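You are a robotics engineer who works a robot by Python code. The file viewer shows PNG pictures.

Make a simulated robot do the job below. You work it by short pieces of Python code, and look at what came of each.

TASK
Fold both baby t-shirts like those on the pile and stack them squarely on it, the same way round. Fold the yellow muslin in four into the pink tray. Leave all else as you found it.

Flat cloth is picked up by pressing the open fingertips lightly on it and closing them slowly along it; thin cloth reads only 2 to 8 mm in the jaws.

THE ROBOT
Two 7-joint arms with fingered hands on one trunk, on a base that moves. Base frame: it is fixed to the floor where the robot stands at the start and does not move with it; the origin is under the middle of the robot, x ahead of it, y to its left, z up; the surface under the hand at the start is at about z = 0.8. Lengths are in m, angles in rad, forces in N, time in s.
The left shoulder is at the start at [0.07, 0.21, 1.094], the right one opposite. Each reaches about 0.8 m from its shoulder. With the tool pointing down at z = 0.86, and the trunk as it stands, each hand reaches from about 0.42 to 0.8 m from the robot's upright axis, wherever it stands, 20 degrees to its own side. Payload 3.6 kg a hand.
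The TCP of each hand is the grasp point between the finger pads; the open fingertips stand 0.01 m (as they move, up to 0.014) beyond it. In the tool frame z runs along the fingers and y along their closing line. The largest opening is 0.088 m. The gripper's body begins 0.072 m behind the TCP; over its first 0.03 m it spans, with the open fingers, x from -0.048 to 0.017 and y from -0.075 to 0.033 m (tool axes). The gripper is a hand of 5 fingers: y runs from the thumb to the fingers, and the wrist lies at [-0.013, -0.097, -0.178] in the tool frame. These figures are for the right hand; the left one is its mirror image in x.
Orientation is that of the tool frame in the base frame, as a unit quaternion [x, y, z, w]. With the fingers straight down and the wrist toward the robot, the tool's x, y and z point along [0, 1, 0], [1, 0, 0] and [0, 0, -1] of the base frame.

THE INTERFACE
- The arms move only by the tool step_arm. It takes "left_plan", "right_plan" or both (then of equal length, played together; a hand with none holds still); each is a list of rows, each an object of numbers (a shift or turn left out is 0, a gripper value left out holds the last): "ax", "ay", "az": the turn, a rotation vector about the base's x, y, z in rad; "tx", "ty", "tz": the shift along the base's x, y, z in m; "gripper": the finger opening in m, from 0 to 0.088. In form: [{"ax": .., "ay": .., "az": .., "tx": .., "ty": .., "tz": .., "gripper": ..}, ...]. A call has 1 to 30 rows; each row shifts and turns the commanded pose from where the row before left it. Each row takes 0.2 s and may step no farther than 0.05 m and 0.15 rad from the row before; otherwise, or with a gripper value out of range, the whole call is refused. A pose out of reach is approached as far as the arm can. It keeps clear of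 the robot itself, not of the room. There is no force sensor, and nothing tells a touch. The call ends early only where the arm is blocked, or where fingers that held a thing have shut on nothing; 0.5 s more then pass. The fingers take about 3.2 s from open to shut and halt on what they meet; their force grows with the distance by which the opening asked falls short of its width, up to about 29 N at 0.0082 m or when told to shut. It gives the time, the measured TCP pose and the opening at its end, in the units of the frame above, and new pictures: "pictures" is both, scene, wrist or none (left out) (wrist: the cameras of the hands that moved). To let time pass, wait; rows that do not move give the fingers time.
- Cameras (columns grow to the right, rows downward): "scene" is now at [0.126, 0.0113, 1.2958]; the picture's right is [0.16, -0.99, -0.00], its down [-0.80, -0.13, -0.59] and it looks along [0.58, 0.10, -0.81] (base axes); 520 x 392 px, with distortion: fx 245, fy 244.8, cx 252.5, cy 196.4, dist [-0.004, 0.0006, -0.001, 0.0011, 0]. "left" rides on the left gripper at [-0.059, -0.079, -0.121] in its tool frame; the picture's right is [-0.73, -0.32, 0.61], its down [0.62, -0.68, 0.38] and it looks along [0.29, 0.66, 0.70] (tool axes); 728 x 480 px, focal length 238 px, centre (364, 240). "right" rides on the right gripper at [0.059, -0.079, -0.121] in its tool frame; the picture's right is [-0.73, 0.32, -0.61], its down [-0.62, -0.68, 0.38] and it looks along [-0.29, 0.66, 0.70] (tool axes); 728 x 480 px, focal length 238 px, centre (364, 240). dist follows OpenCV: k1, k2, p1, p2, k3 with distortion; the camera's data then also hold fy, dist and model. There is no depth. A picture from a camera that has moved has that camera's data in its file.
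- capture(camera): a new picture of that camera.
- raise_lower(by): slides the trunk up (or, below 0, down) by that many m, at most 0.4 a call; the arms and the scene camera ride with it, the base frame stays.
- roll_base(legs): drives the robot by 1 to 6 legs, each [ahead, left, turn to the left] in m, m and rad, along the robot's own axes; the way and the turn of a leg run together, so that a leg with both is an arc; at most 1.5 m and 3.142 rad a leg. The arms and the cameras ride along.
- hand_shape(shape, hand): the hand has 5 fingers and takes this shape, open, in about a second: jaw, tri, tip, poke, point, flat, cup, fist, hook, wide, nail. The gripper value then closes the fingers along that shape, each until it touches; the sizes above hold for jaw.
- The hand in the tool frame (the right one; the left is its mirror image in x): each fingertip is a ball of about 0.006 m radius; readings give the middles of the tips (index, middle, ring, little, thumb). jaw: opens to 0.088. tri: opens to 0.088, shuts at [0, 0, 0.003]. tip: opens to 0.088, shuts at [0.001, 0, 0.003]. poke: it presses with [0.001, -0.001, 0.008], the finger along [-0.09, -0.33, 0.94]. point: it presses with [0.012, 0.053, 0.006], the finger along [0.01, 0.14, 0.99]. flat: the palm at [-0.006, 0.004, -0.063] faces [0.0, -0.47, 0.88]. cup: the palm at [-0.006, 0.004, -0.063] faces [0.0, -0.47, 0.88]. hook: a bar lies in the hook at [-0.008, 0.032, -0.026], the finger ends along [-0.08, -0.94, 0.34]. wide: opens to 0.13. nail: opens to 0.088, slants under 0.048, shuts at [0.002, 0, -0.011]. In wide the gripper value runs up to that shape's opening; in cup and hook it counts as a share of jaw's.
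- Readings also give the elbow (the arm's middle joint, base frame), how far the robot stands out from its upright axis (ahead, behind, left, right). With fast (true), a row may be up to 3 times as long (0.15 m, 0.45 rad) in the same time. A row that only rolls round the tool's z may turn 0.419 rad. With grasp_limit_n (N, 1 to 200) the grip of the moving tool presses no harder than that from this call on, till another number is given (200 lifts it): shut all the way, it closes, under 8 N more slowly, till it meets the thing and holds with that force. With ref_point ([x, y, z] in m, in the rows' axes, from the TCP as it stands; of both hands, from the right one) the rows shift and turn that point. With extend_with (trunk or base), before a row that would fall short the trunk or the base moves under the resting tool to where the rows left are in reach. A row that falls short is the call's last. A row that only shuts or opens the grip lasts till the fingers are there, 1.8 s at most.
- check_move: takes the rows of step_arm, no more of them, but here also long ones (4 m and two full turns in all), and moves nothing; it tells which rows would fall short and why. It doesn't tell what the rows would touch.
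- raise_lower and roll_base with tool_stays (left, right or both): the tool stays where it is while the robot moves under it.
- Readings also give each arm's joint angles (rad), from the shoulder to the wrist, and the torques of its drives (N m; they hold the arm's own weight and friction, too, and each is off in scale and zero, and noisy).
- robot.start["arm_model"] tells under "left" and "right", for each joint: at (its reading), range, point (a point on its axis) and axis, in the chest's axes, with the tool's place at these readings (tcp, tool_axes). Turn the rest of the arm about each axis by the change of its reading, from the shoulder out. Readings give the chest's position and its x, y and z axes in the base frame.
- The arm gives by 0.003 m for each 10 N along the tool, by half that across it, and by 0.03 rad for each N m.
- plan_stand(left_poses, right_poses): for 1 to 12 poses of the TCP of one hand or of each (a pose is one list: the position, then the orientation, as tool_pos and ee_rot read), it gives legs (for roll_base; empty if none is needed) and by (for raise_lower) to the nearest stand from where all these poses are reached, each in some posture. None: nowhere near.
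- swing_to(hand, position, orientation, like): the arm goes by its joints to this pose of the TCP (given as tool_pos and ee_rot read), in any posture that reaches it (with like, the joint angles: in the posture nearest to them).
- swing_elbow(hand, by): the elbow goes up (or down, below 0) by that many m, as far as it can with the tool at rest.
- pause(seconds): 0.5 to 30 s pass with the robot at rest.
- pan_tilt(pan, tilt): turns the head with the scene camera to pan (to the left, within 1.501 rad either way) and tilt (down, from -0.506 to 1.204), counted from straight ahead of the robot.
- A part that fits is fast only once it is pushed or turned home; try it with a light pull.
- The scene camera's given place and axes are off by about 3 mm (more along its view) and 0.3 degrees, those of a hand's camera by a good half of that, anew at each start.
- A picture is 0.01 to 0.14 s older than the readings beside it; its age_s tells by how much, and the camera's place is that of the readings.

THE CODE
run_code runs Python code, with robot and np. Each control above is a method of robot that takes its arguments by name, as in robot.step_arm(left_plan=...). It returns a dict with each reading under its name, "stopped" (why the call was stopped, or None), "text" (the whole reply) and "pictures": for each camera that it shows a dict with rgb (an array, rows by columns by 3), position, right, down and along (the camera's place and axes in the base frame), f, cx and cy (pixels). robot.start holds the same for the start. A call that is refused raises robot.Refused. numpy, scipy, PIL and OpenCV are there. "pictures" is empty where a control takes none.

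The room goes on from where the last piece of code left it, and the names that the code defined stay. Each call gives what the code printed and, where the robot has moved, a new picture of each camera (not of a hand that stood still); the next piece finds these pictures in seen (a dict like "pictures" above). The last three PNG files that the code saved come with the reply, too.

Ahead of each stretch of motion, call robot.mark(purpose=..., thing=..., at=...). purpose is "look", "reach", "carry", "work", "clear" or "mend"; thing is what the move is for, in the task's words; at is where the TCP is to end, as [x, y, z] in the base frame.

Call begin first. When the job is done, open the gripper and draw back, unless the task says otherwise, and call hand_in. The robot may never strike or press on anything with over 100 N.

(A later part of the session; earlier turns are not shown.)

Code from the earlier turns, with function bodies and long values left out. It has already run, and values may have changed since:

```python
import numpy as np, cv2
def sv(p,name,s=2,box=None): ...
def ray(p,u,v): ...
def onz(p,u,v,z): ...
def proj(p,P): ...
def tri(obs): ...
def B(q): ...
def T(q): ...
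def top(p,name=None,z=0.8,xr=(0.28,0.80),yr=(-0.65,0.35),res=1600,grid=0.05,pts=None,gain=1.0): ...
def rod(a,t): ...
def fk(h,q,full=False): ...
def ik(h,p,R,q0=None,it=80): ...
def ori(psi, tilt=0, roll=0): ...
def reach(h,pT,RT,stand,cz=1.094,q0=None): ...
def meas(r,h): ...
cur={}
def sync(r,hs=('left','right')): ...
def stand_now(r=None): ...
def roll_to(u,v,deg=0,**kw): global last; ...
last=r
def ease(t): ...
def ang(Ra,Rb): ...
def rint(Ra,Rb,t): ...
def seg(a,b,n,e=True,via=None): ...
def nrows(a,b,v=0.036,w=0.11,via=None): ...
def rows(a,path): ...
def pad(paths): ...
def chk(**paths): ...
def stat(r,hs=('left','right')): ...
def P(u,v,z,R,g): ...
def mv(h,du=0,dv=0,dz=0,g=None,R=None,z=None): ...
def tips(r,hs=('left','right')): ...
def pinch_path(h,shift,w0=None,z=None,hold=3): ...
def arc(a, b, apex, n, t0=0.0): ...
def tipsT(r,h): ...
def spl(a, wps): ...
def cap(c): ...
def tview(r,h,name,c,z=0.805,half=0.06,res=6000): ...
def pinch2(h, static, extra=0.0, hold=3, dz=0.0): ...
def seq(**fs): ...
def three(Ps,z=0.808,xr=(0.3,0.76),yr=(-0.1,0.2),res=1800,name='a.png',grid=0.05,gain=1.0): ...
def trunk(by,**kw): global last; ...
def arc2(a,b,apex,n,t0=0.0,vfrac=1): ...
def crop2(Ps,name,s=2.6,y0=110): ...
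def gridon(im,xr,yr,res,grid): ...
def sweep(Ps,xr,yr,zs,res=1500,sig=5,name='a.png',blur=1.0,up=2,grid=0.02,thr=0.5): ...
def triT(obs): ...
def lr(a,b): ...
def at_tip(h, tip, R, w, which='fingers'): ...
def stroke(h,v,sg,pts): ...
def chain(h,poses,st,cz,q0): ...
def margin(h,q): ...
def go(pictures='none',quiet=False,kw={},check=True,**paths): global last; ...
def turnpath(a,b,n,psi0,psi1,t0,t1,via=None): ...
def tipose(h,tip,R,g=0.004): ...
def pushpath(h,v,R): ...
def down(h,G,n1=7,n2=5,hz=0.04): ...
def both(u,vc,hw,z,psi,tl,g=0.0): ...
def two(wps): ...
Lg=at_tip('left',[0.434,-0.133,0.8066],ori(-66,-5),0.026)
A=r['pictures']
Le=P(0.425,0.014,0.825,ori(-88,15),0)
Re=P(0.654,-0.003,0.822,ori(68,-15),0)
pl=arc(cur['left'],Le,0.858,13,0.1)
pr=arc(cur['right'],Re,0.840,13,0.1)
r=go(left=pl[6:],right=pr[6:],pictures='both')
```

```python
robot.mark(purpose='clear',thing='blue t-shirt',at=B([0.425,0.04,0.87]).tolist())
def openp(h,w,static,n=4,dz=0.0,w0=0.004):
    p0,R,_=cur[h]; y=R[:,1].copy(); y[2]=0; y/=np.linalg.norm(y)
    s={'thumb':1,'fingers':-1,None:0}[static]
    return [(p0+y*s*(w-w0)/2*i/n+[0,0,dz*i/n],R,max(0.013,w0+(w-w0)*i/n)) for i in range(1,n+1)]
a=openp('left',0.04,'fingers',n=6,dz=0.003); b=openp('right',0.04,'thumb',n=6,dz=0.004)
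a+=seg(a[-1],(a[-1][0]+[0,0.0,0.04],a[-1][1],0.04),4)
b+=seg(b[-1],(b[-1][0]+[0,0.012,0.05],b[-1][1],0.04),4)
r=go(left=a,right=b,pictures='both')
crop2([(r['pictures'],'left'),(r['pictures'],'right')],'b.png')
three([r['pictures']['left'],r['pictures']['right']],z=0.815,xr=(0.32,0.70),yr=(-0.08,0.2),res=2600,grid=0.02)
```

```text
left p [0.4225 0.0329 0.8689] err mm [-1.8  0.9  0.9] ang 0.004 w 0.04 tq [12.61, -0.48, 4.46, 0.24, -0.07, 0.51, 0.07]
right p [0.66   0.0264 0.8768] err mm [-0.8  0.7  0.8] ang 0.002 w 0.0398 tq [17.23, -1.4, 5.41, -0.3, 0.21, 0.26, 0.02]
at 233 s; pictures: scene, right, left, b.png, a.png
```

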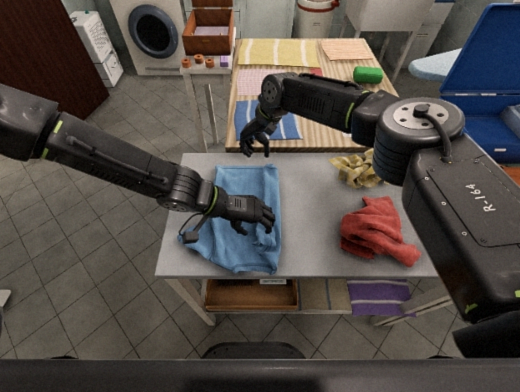

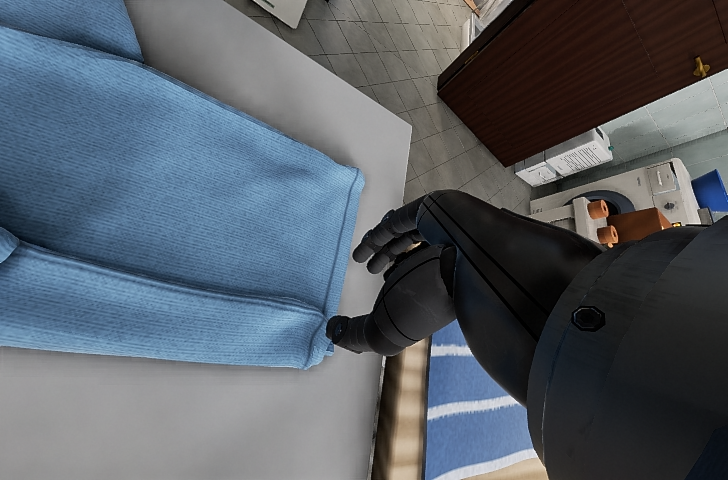

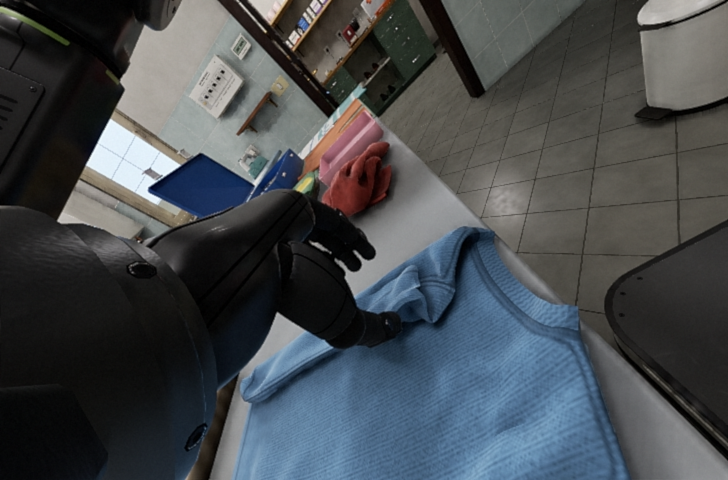

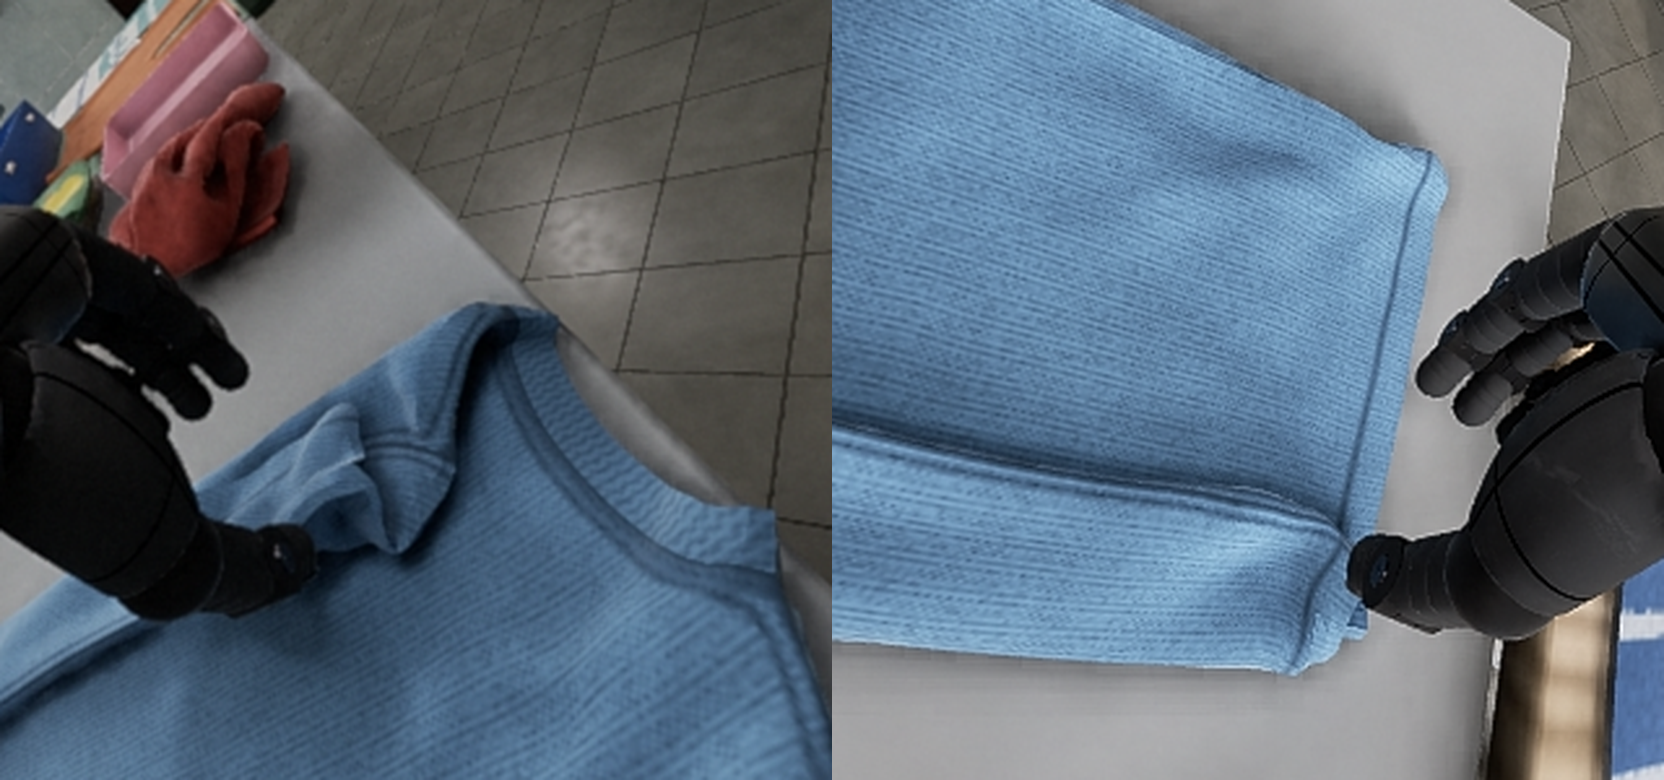

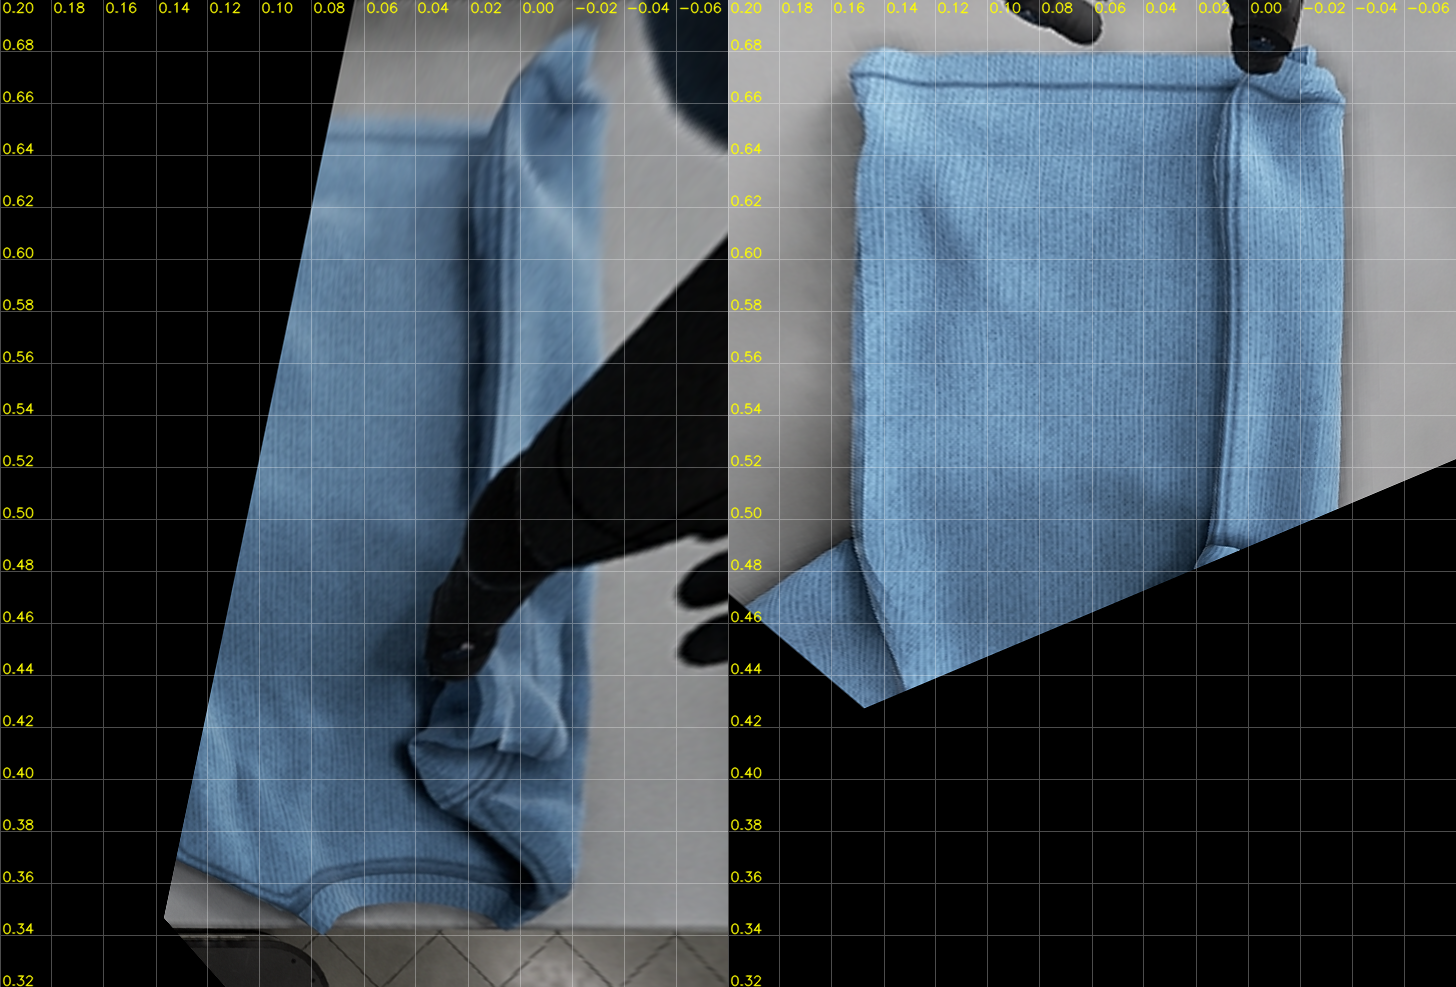

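```python
Rs=ori(-88,-8)
A=at_tip('left',[0.425,-0.018,0.850],Rs,0.04)
Bq=at_tip('left',[0.425,-0.014,0.8255],Rs,0.04)
C=at_tip('left',[0.427,0.03,0.823],Rs,0.04)
D=at_tip('left',[0.435,0.085,0.8195],Rs,0.04)
E=at_tip('left',[0.437,0.115,0.865],ori(-85,0),0.04)
pl=spl(cur['left'],[(A,4),(Bq,3),(C,4),(D,5),(E,4)])
Gr=at_tip('right',[0.660,0.160,0.865],ori(66,0),0.04)
pr=seg(cur['right'],Gr,len(pl))
chk(left=pl,right=pr)
```

```text
every row is in reach
left fingertips at the last pose, as now bent (base frame): [[0.385, 0.22, 0.866], [0.398, 0.225, 0.866], [0.413, 0.23, 0.868], [0.424, 0.232, 0.879], [0.372, 0.272, 0.867]]
right fingertips at the last pose, as now bent (base frame): [[0.59, 0.324, 0.866], [0.603, 0.321, 0.866], [0.617, 0.319, 0.869], [0.63, 0.319, 0.879], [0.587, 0.27, 0.867]]
at 233 s; pictures: scene
```

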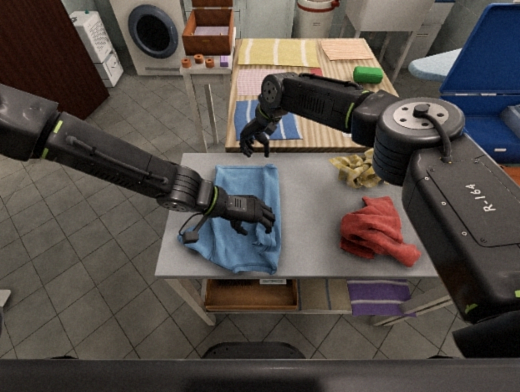

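```python
robot.mark(purpose='work',thing='blue t-shirt',at=B(E[0]).tolist())
r=go(left=pl,right=pr,pictures='both')
Pa=r['pictures']
crop2([(r['pictures'],'left'),(r['pictures'],'right')],'b.png')
three([Pa['left'],Pa['right'],Pa['scene']],z=0.81,xr=(0.32,0.70),yr=(-0.06,0.26),res=2000,grid=0.02)
```

```text
left p [0.4306 0.1421 0.8688] err mm [-2.2  1.4  0.8] ang 0.004 w 0.04 tq [11.7, -1.74, 4.86, 0.66, 0.03, -0.57, 0.06]
right p [0.6469 0.1377 0.8691] err mm [-0.7  0.6  1.1] ang 0.009 w 0.0398 tq [17.67, -1.04, 5.8, 0.45, 0.22, 0.38, 0.01]
at 239 s; pictures: scene, right, left, b.png, a.png
```

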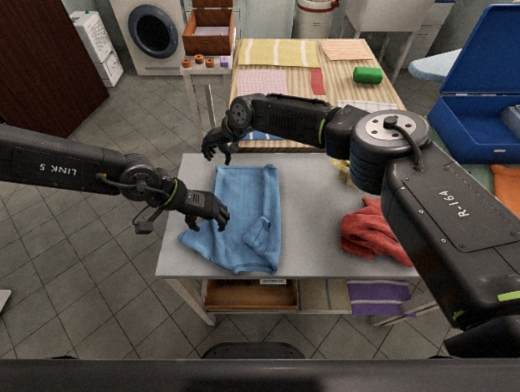

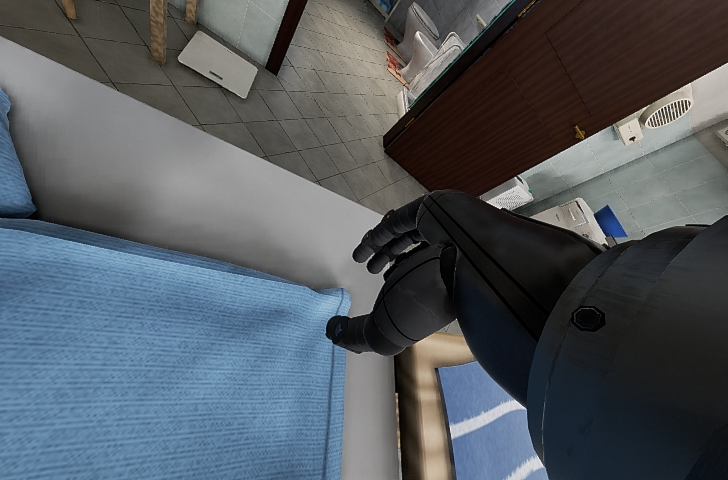

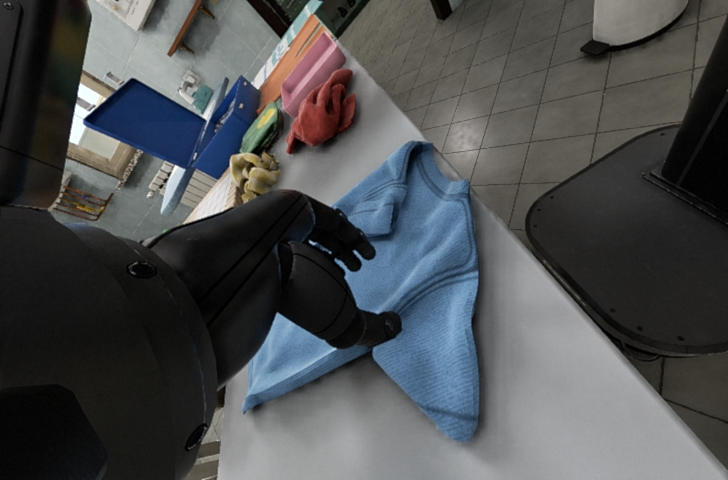

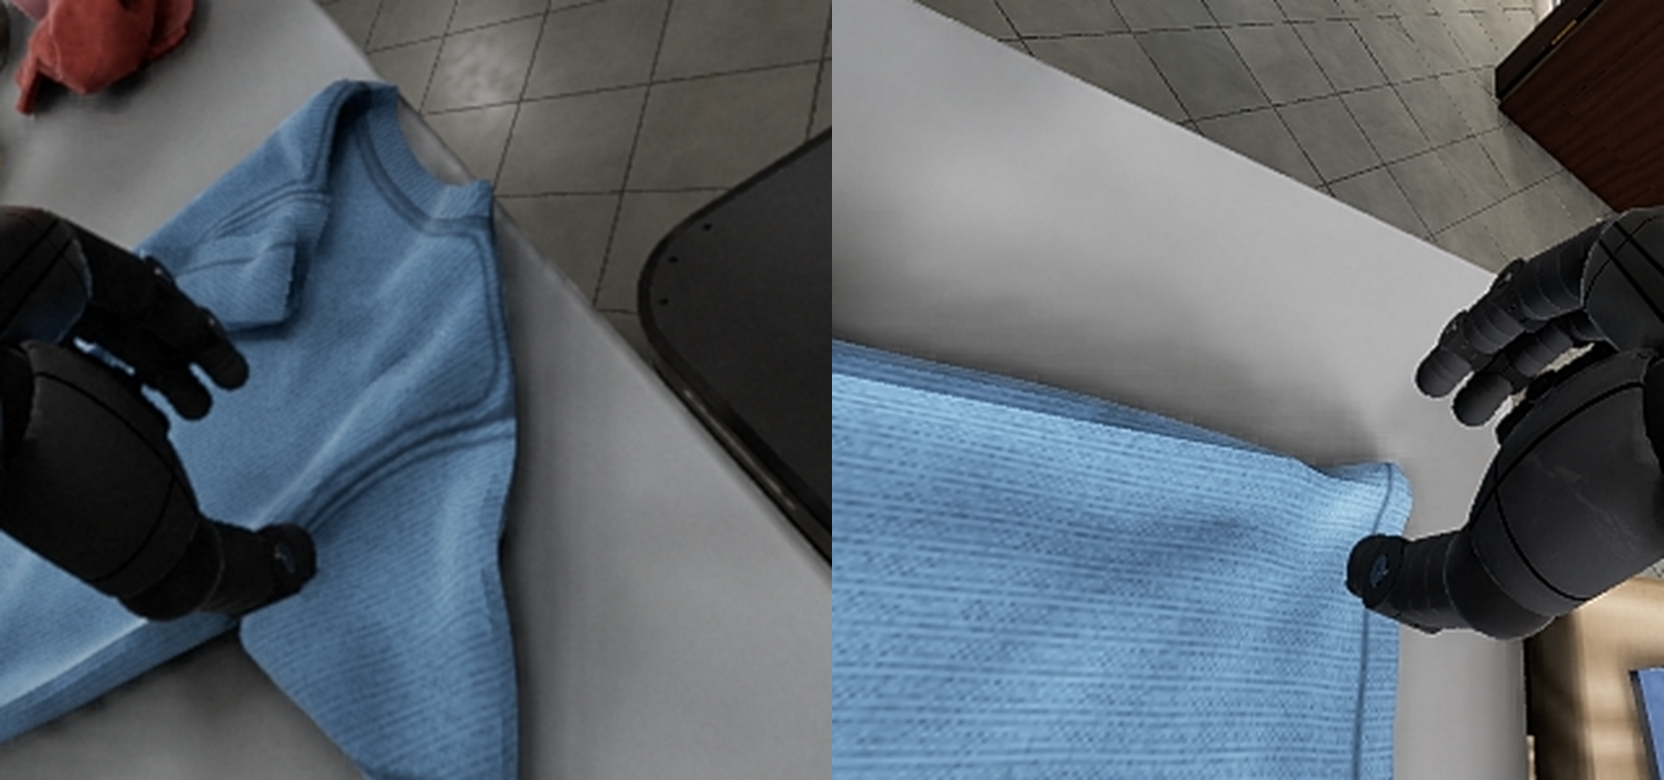

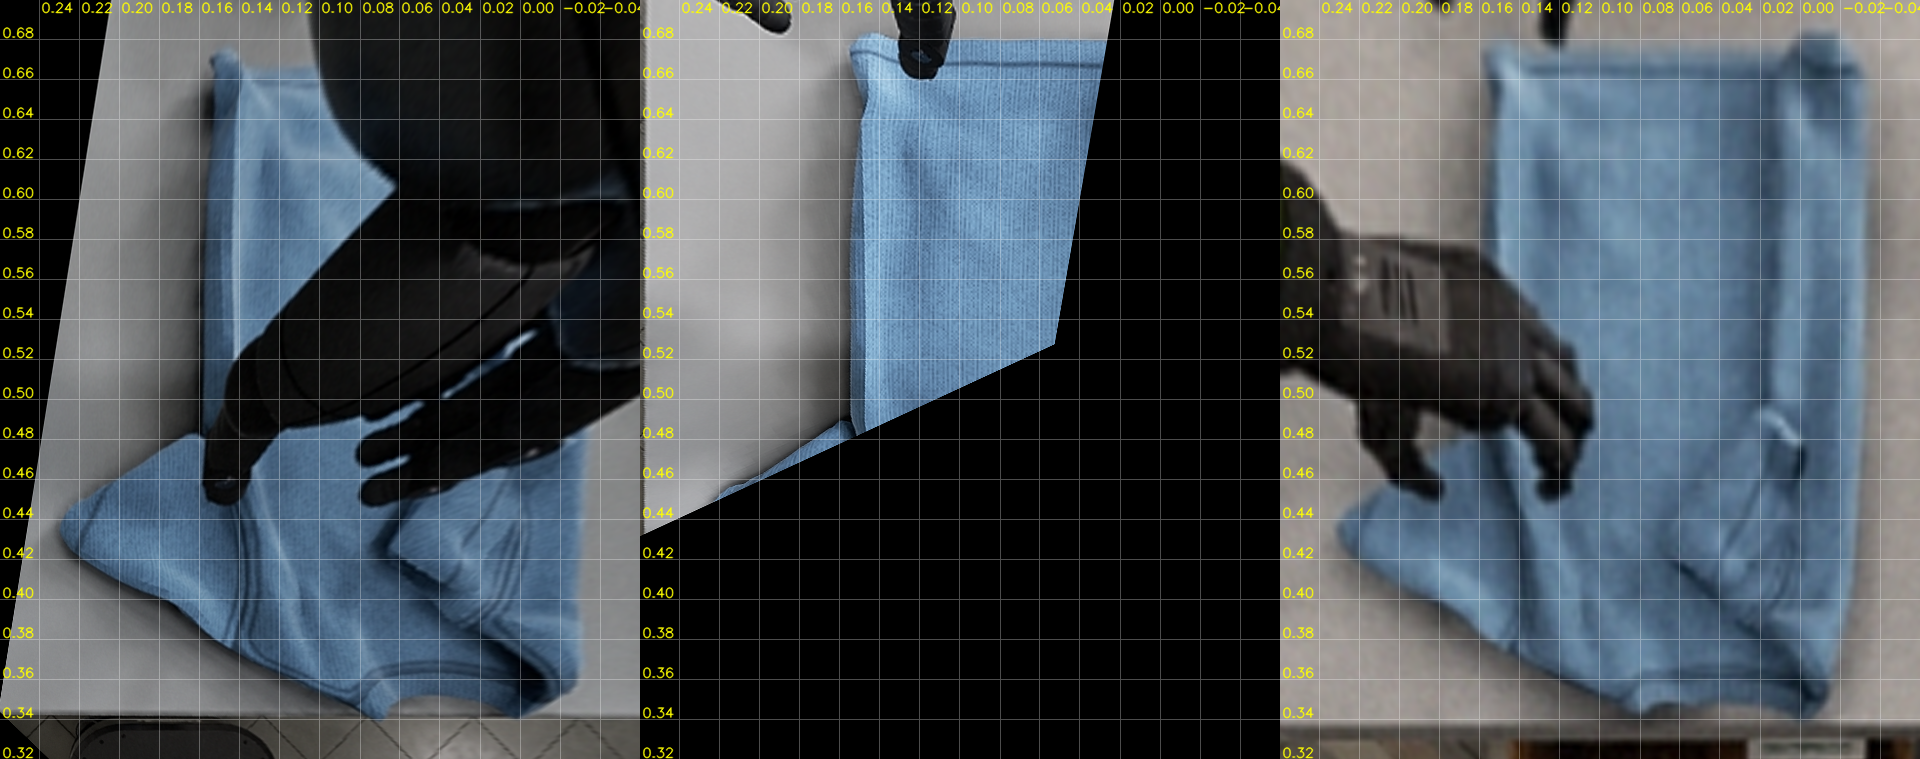

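```python
Gl=at_tip('left',[0.433,0.237,0.8060],ori(-88,0),0.03,'thumb')
Gr=at_tip('right',[0.660,0.167,0.8065],ori(68,0),0.026)
print(Gl[0],Gr[0])
Gl=(np.array([Gl[0][0],Gl[0][1],0.8094]),Gl[1],Gl[2]); Gr=(np.array([Gr[0][0],Gr[0][1],0.8094]),Gr[1],Gr[2])
pl=down('left',Gl,6,5,0.035); pr=down('right',Gr,6,5,0.035)
robot.mark(purpose='reach',thing='blue t-shirt',at=B(Gl[0]).tolist())
r=go(left=pl,right=pr,pictures='both')
print(tipsT(r,'left'));print(tipsT(r,'right'))
crop2([(r['pictures'],'left'),(r['pictures'],'right')],'b.png')
```

```text
[0.43375034 0.2155131  0.808     ] [0.65102811 0.15013272 0.8095    ]
left p [0.4311 0.216  0.8112] err mm [-2.7  0.5  1.8] ang 0.004 w 0.0315 tq [8.59, 0.76, 4.1, 1.45, 0.17, -0.16, 0.02]
right p [0.6501 0.15   0.812 ] err mm [-1.  -0.1  2.6] ang 0.004 w 0.0249 tq [14.52, -2.59, 3.68, 1.12, 0.09, 0.11, -0.03]
[[0.4264 0.1951 0.8073]
 [0.4407 0.1965 0.8085]
 [0.4555 0.1956 0.8118]
 [0.4686 0.1942 0.8214]
 [0.43   0.237  0.8087]]
[[0.6524 0.1701 0.8085]
 [0.6658 0.1646 0.8087]
 [0.6792 0.1599 0.8116]
 [0.6914 0.1574 0.8226]
 [0.6431 0.1325 0.8094]]
at 242 s; pictures: scene, right, left, b.png
```

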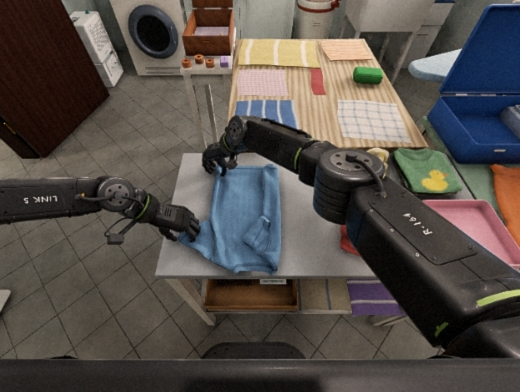

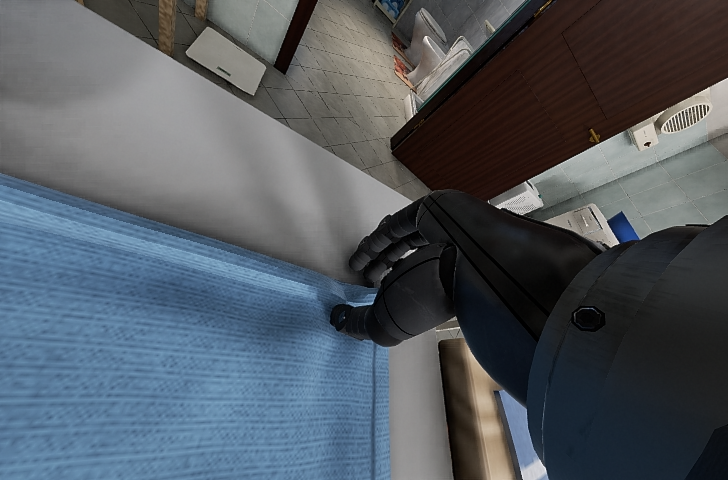

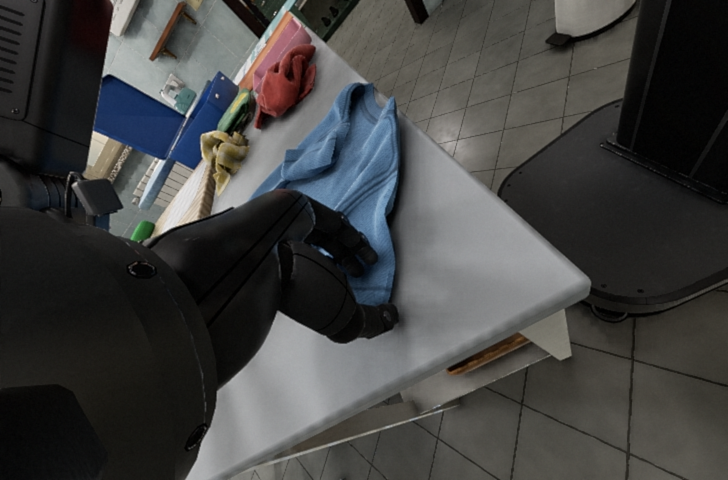

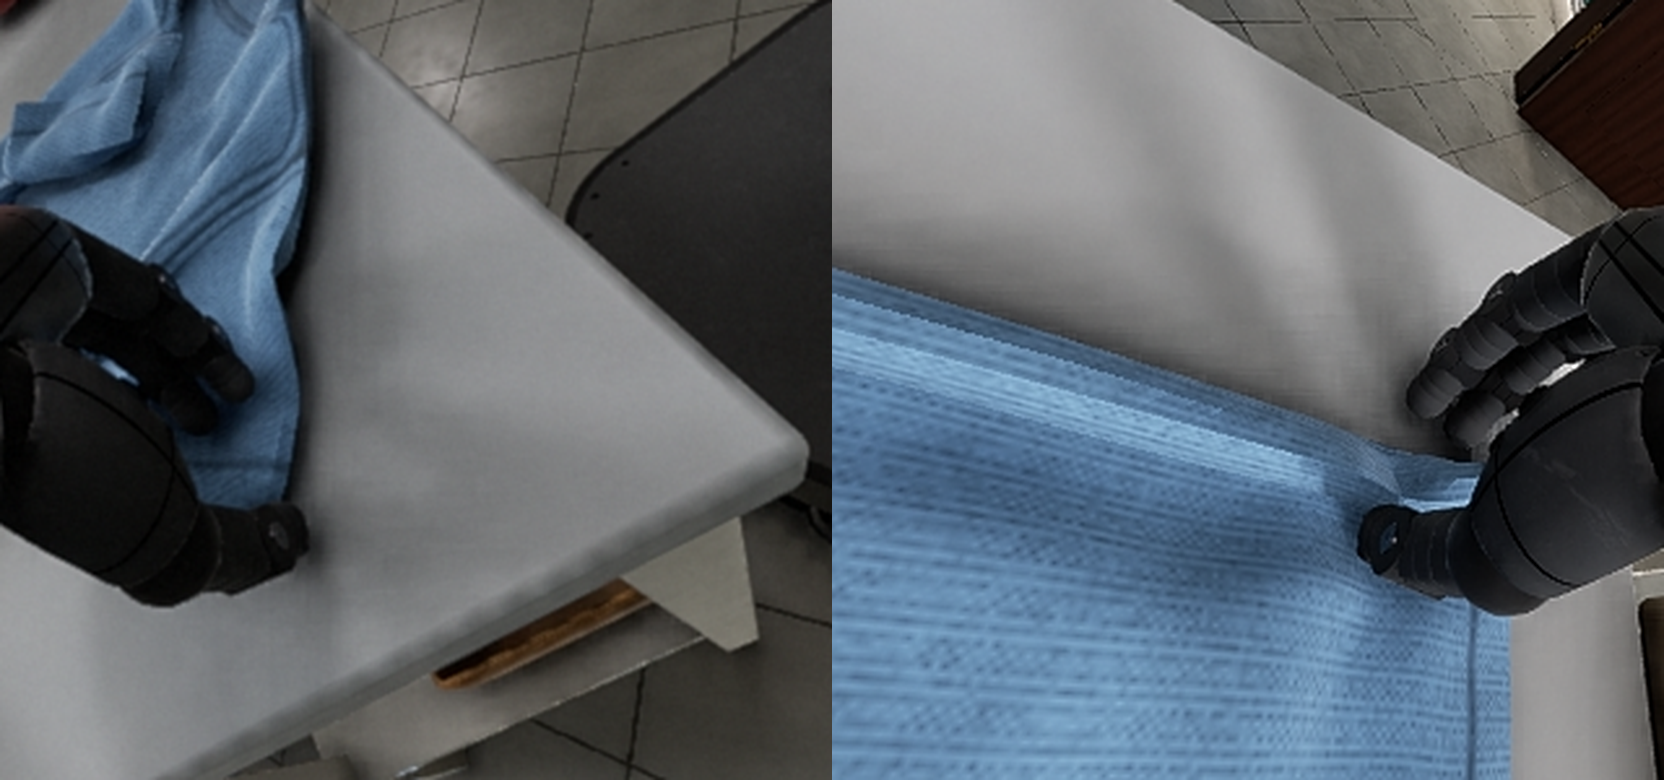

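```python
robot.mark(purpose='work',thing='blue t-shirt',at=B([0.432,0.056,0.83]).tolist())
a=pinch2('left','fingers',extra=-0.003,hold=4); b=pinch2('right',None,extra=-0.003,hold=5)
r=go(left=a,right=b,kw=dict(grasp_limit_n=10))
El=P(0.432,0.058,0.830,ori(-88,-15),0); Er=P(0.650,0.100,0.822,ori(68,15),0)
pl=arc(cur['left'],El,0.872,13,0.1); pr=arc(cur['right'],Er,0.836,13,0.1)
r=go(left=pl[:6],right=pr[:6],pictures='both')
crop2([(r['pictures'],'left'),(r['pictures'],'right')],'b.png')
three([r['pictures']['scene']],z=0.812,xr=(0.3,0.76),yr=(-0.1,0.27),res=2000)
```

```text
left p [0.4325 0.2065 0.8116] err mm [-1.6  0.9  2.2] ang 0.004 w 0.0 tq [8.21, -0.29, 3.56, 0.87, -0.08, -0.21, 0.08]
right p [0.6485 0.1483 0.8104] err mm [-1.4  1.   1. ] ang 0.003 w 0.0077 tq [16.76, -2.0, 4.27, 1.55, 0.17, 0.39, 0.04]
left p [0.4311 0.1303 0.8715] err mm [-1.9  0.4  0.7] ang 0.003 w 0.0 tq [11.15, -0.59, 5.45, 0.83, 0.06, -0.55, 0.02]
right p [0.6486 0.1227 0.8367] err mm [-1.4 -0.4  1.3] ang 0.006 w 0.0077 tq [16.53, -1.64, 6.06, 1.92, 0.29, 0.4, -0.01]
at 247 s; pictures: scene, right, left, b.png, a.png
```

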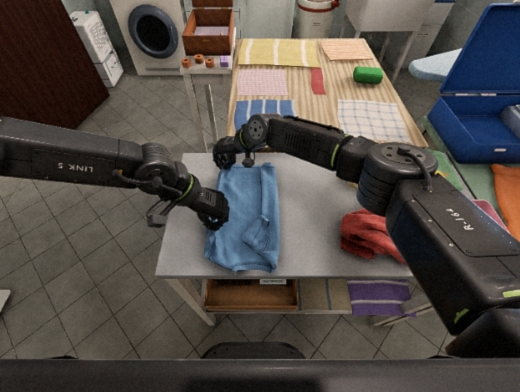

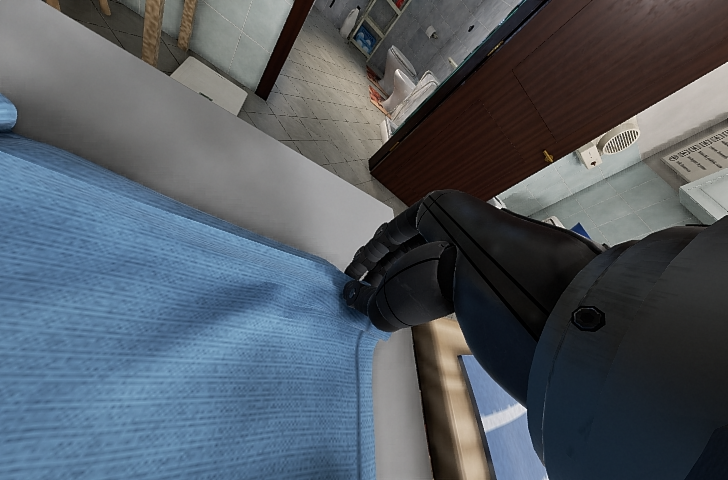

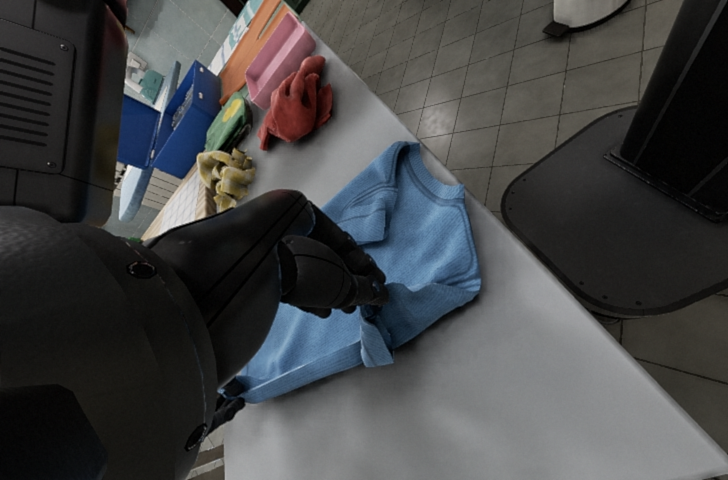

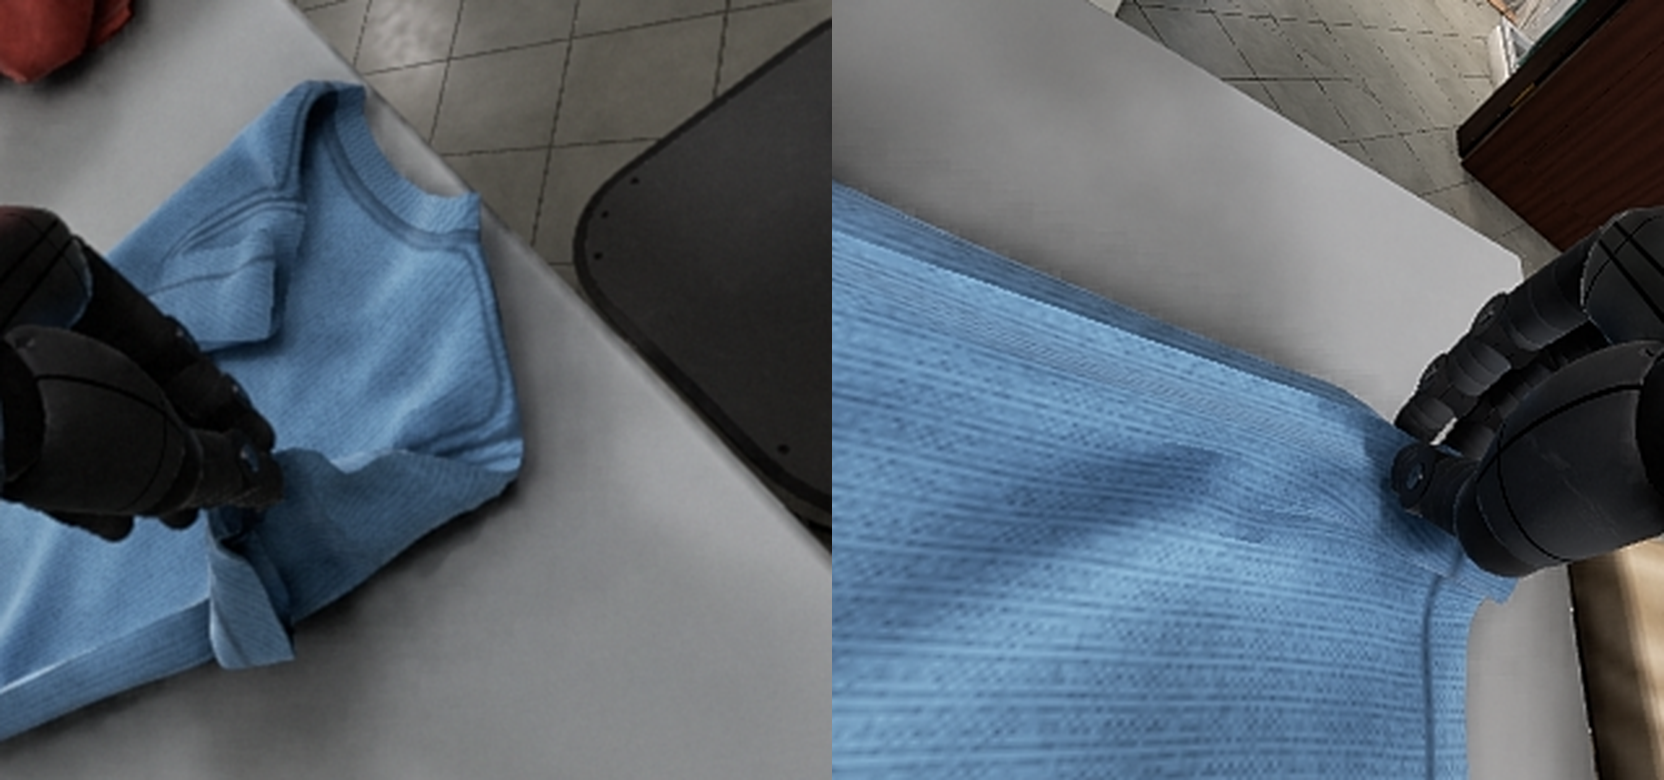

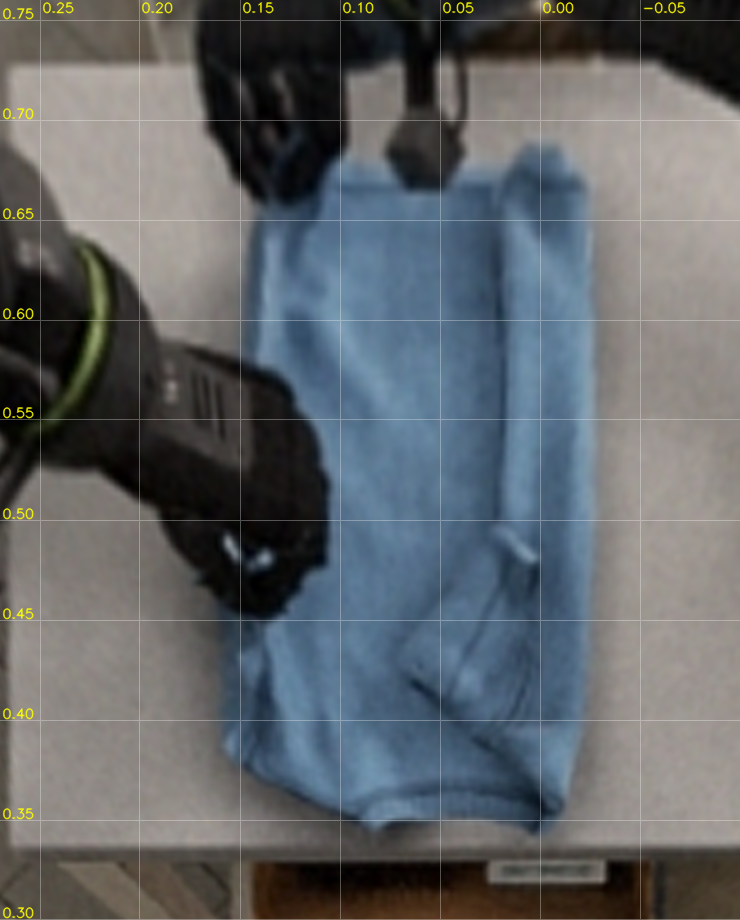

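```python
r=go(left=pl[6:],right=pr[6:],pictures='both')
crop2([(r['pictures'],'left'),(r['pictures'],'right')],'b.png')
three([r['pictures']['left'],r['pictures']['right'],r['pictures']['scene']],z=0.812,xr=(0.32,0.72),yr=(-0.06,0.2),res=2200,grid=0.02)
```

```text
left p [0.4307 0.0582 0.8311] err mm [-1.3  0.2  1.1] ang 0.003 w 0.0 tq [12.47, 0.37, 3.52, -0.79, -0.05, -0.45, 0.07]
right p [0.6491 0.0992 0.8228] err mm [-0.9 -0.8  0.8] ang 0.007 w 0.0077 tq [15.99, -1.89, 5.96, 1.92, 0.21, 0.49, 0.01]
at 249 s; pictures: scene, right, left, b.png, a.png
```

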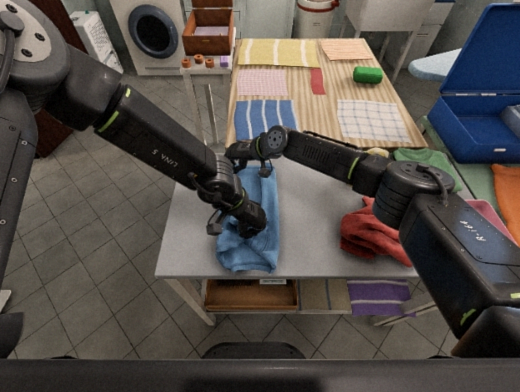

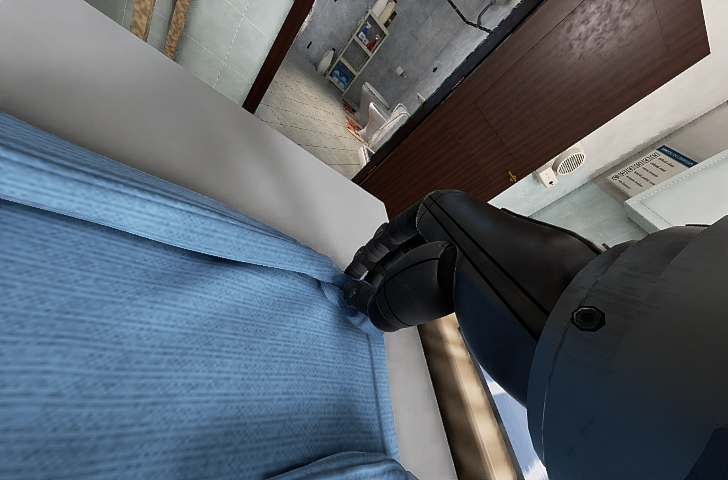

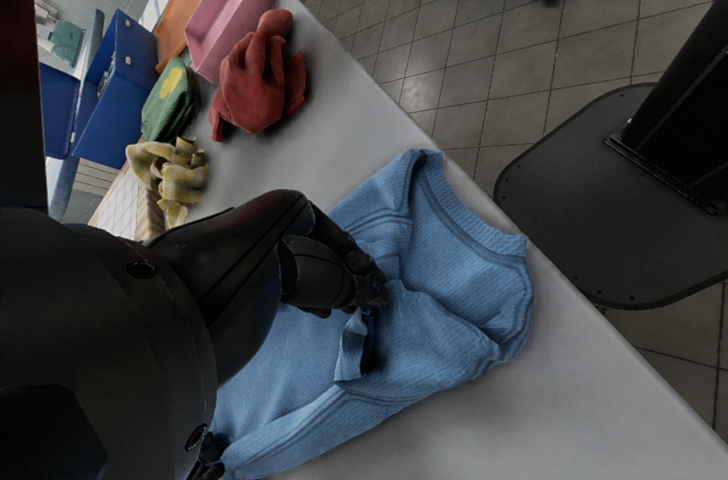

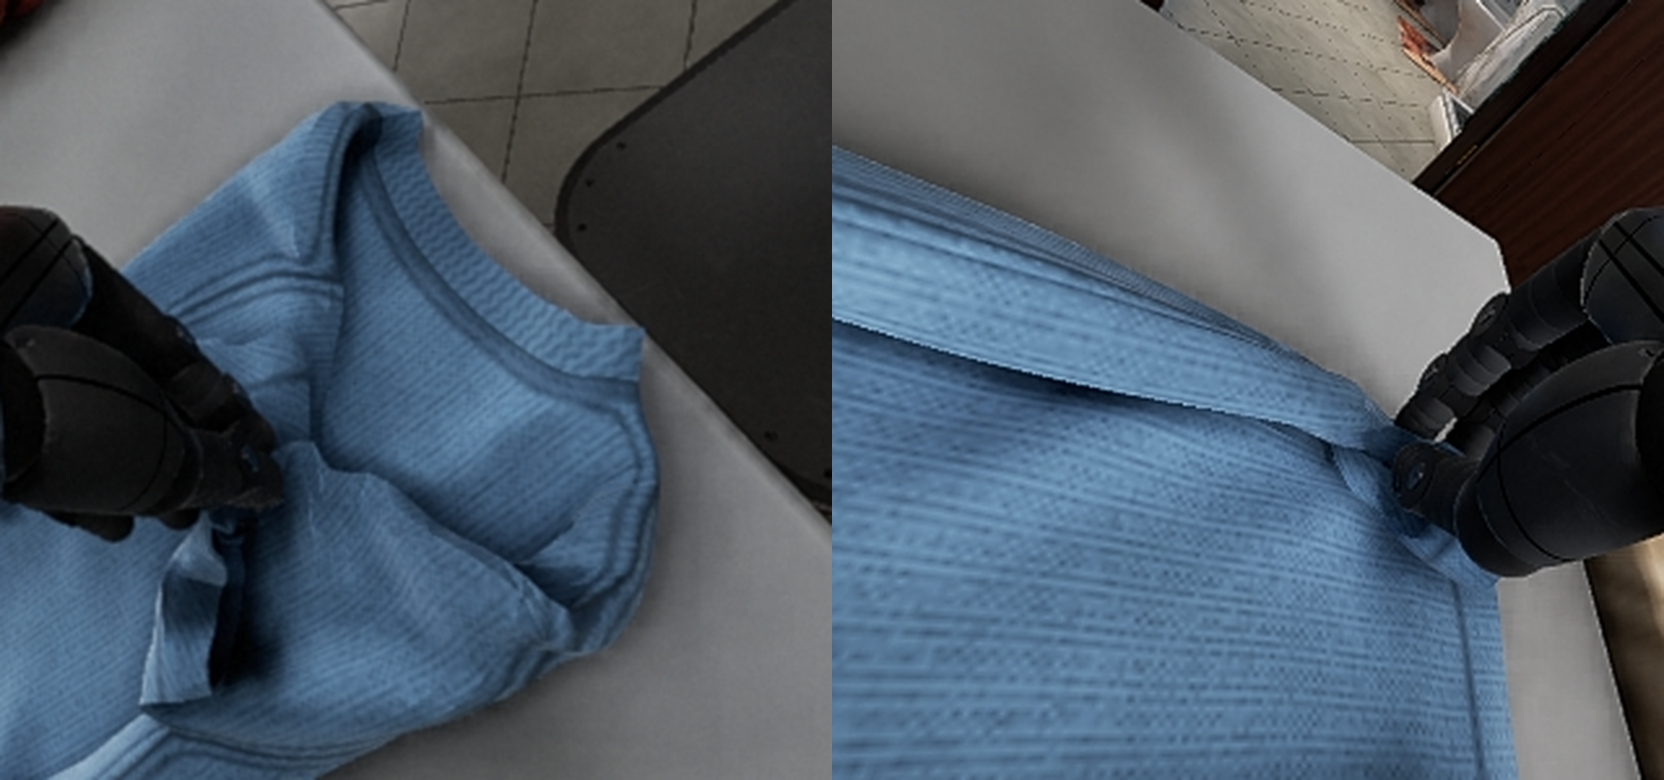

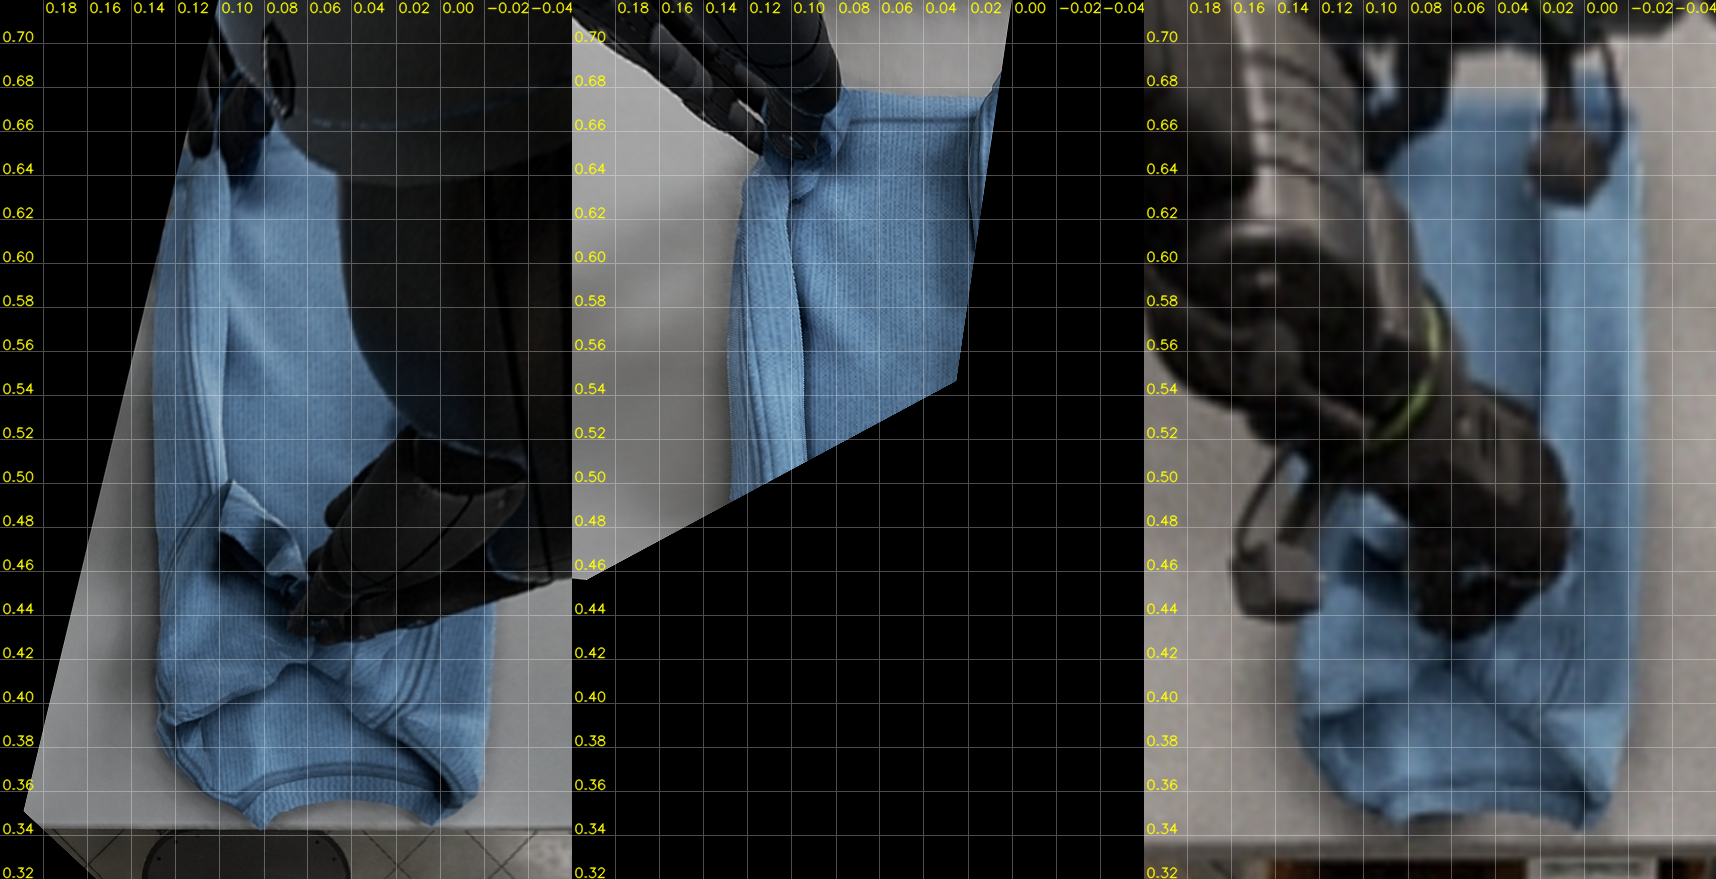

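```python
a=seg(cur['left'],mv('left',dv=-0.009,dz=0.0),2); b=seg(cur['right'],mv('right',dv=-0.006,dz=-0.001),2)
go(left=a,right=b)
robot.mark(purpose='clear',thing='blue t-shirt',at=B([0.43,0.03,0.88]).tolist())
a=openp('left',0.036,'thumb',n=6,dz=0.007); b=openp('right',0.036,'fingers',n=6,dz=0.006)
a+=seg(a[-1],(a[-1][0]+[0,0.0,0.045],ori(-86,-5),0.036),4)
b+=seg(b[-1],(b[-1][0]+[0,-0.012,0.045],ori(66,5),0.036),4)
r=go(left=a,right=b,pictures='both')
crop2([(r['pictures'],'left'),(r['pictures'],'right')],'b.png')
three([r['pictures']['left'],r['pictures']['right'],r['pictures']['scene']],z=0.815,xr=(0.32,0.72),yr=(-0.06,0.2),res=2200,grid=0.02)
```

```text
left p [0.4308 0.0492 0.8312] err mm [-1.2  0.2  1.2] ang 0.003 w 0.0 tq [12.97, 1.24, 3.5, -0.64, -0.01, -0.4, 0.04]
right p [0.6491 0.0943 0.8219] err mm [-0.9  0.3  0.9] ang 0.007 w 0.0077 tq [16.11, -1.85, 6.07, 1.93, 0.28, 0.39, 0.03]
left p [0.4314 0.0331 0.8836] err mm [-1.2  0.1  1.6] ang 0.004 w 0.0341 tq [12.82, 0.21, 3.85, -0.59, 0.0, -0.52, 0.08]
right p [0.6433 0.0676 0.8729] err mm [-0.7  0.4  0.9] ang 0.004 w 0.0343 tq [16.25, -1.52, 6.95, 1.16, 0.1, 0.46, 0.05]
at 253 s; pictures: scene, right, left, b.png, a.png
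```

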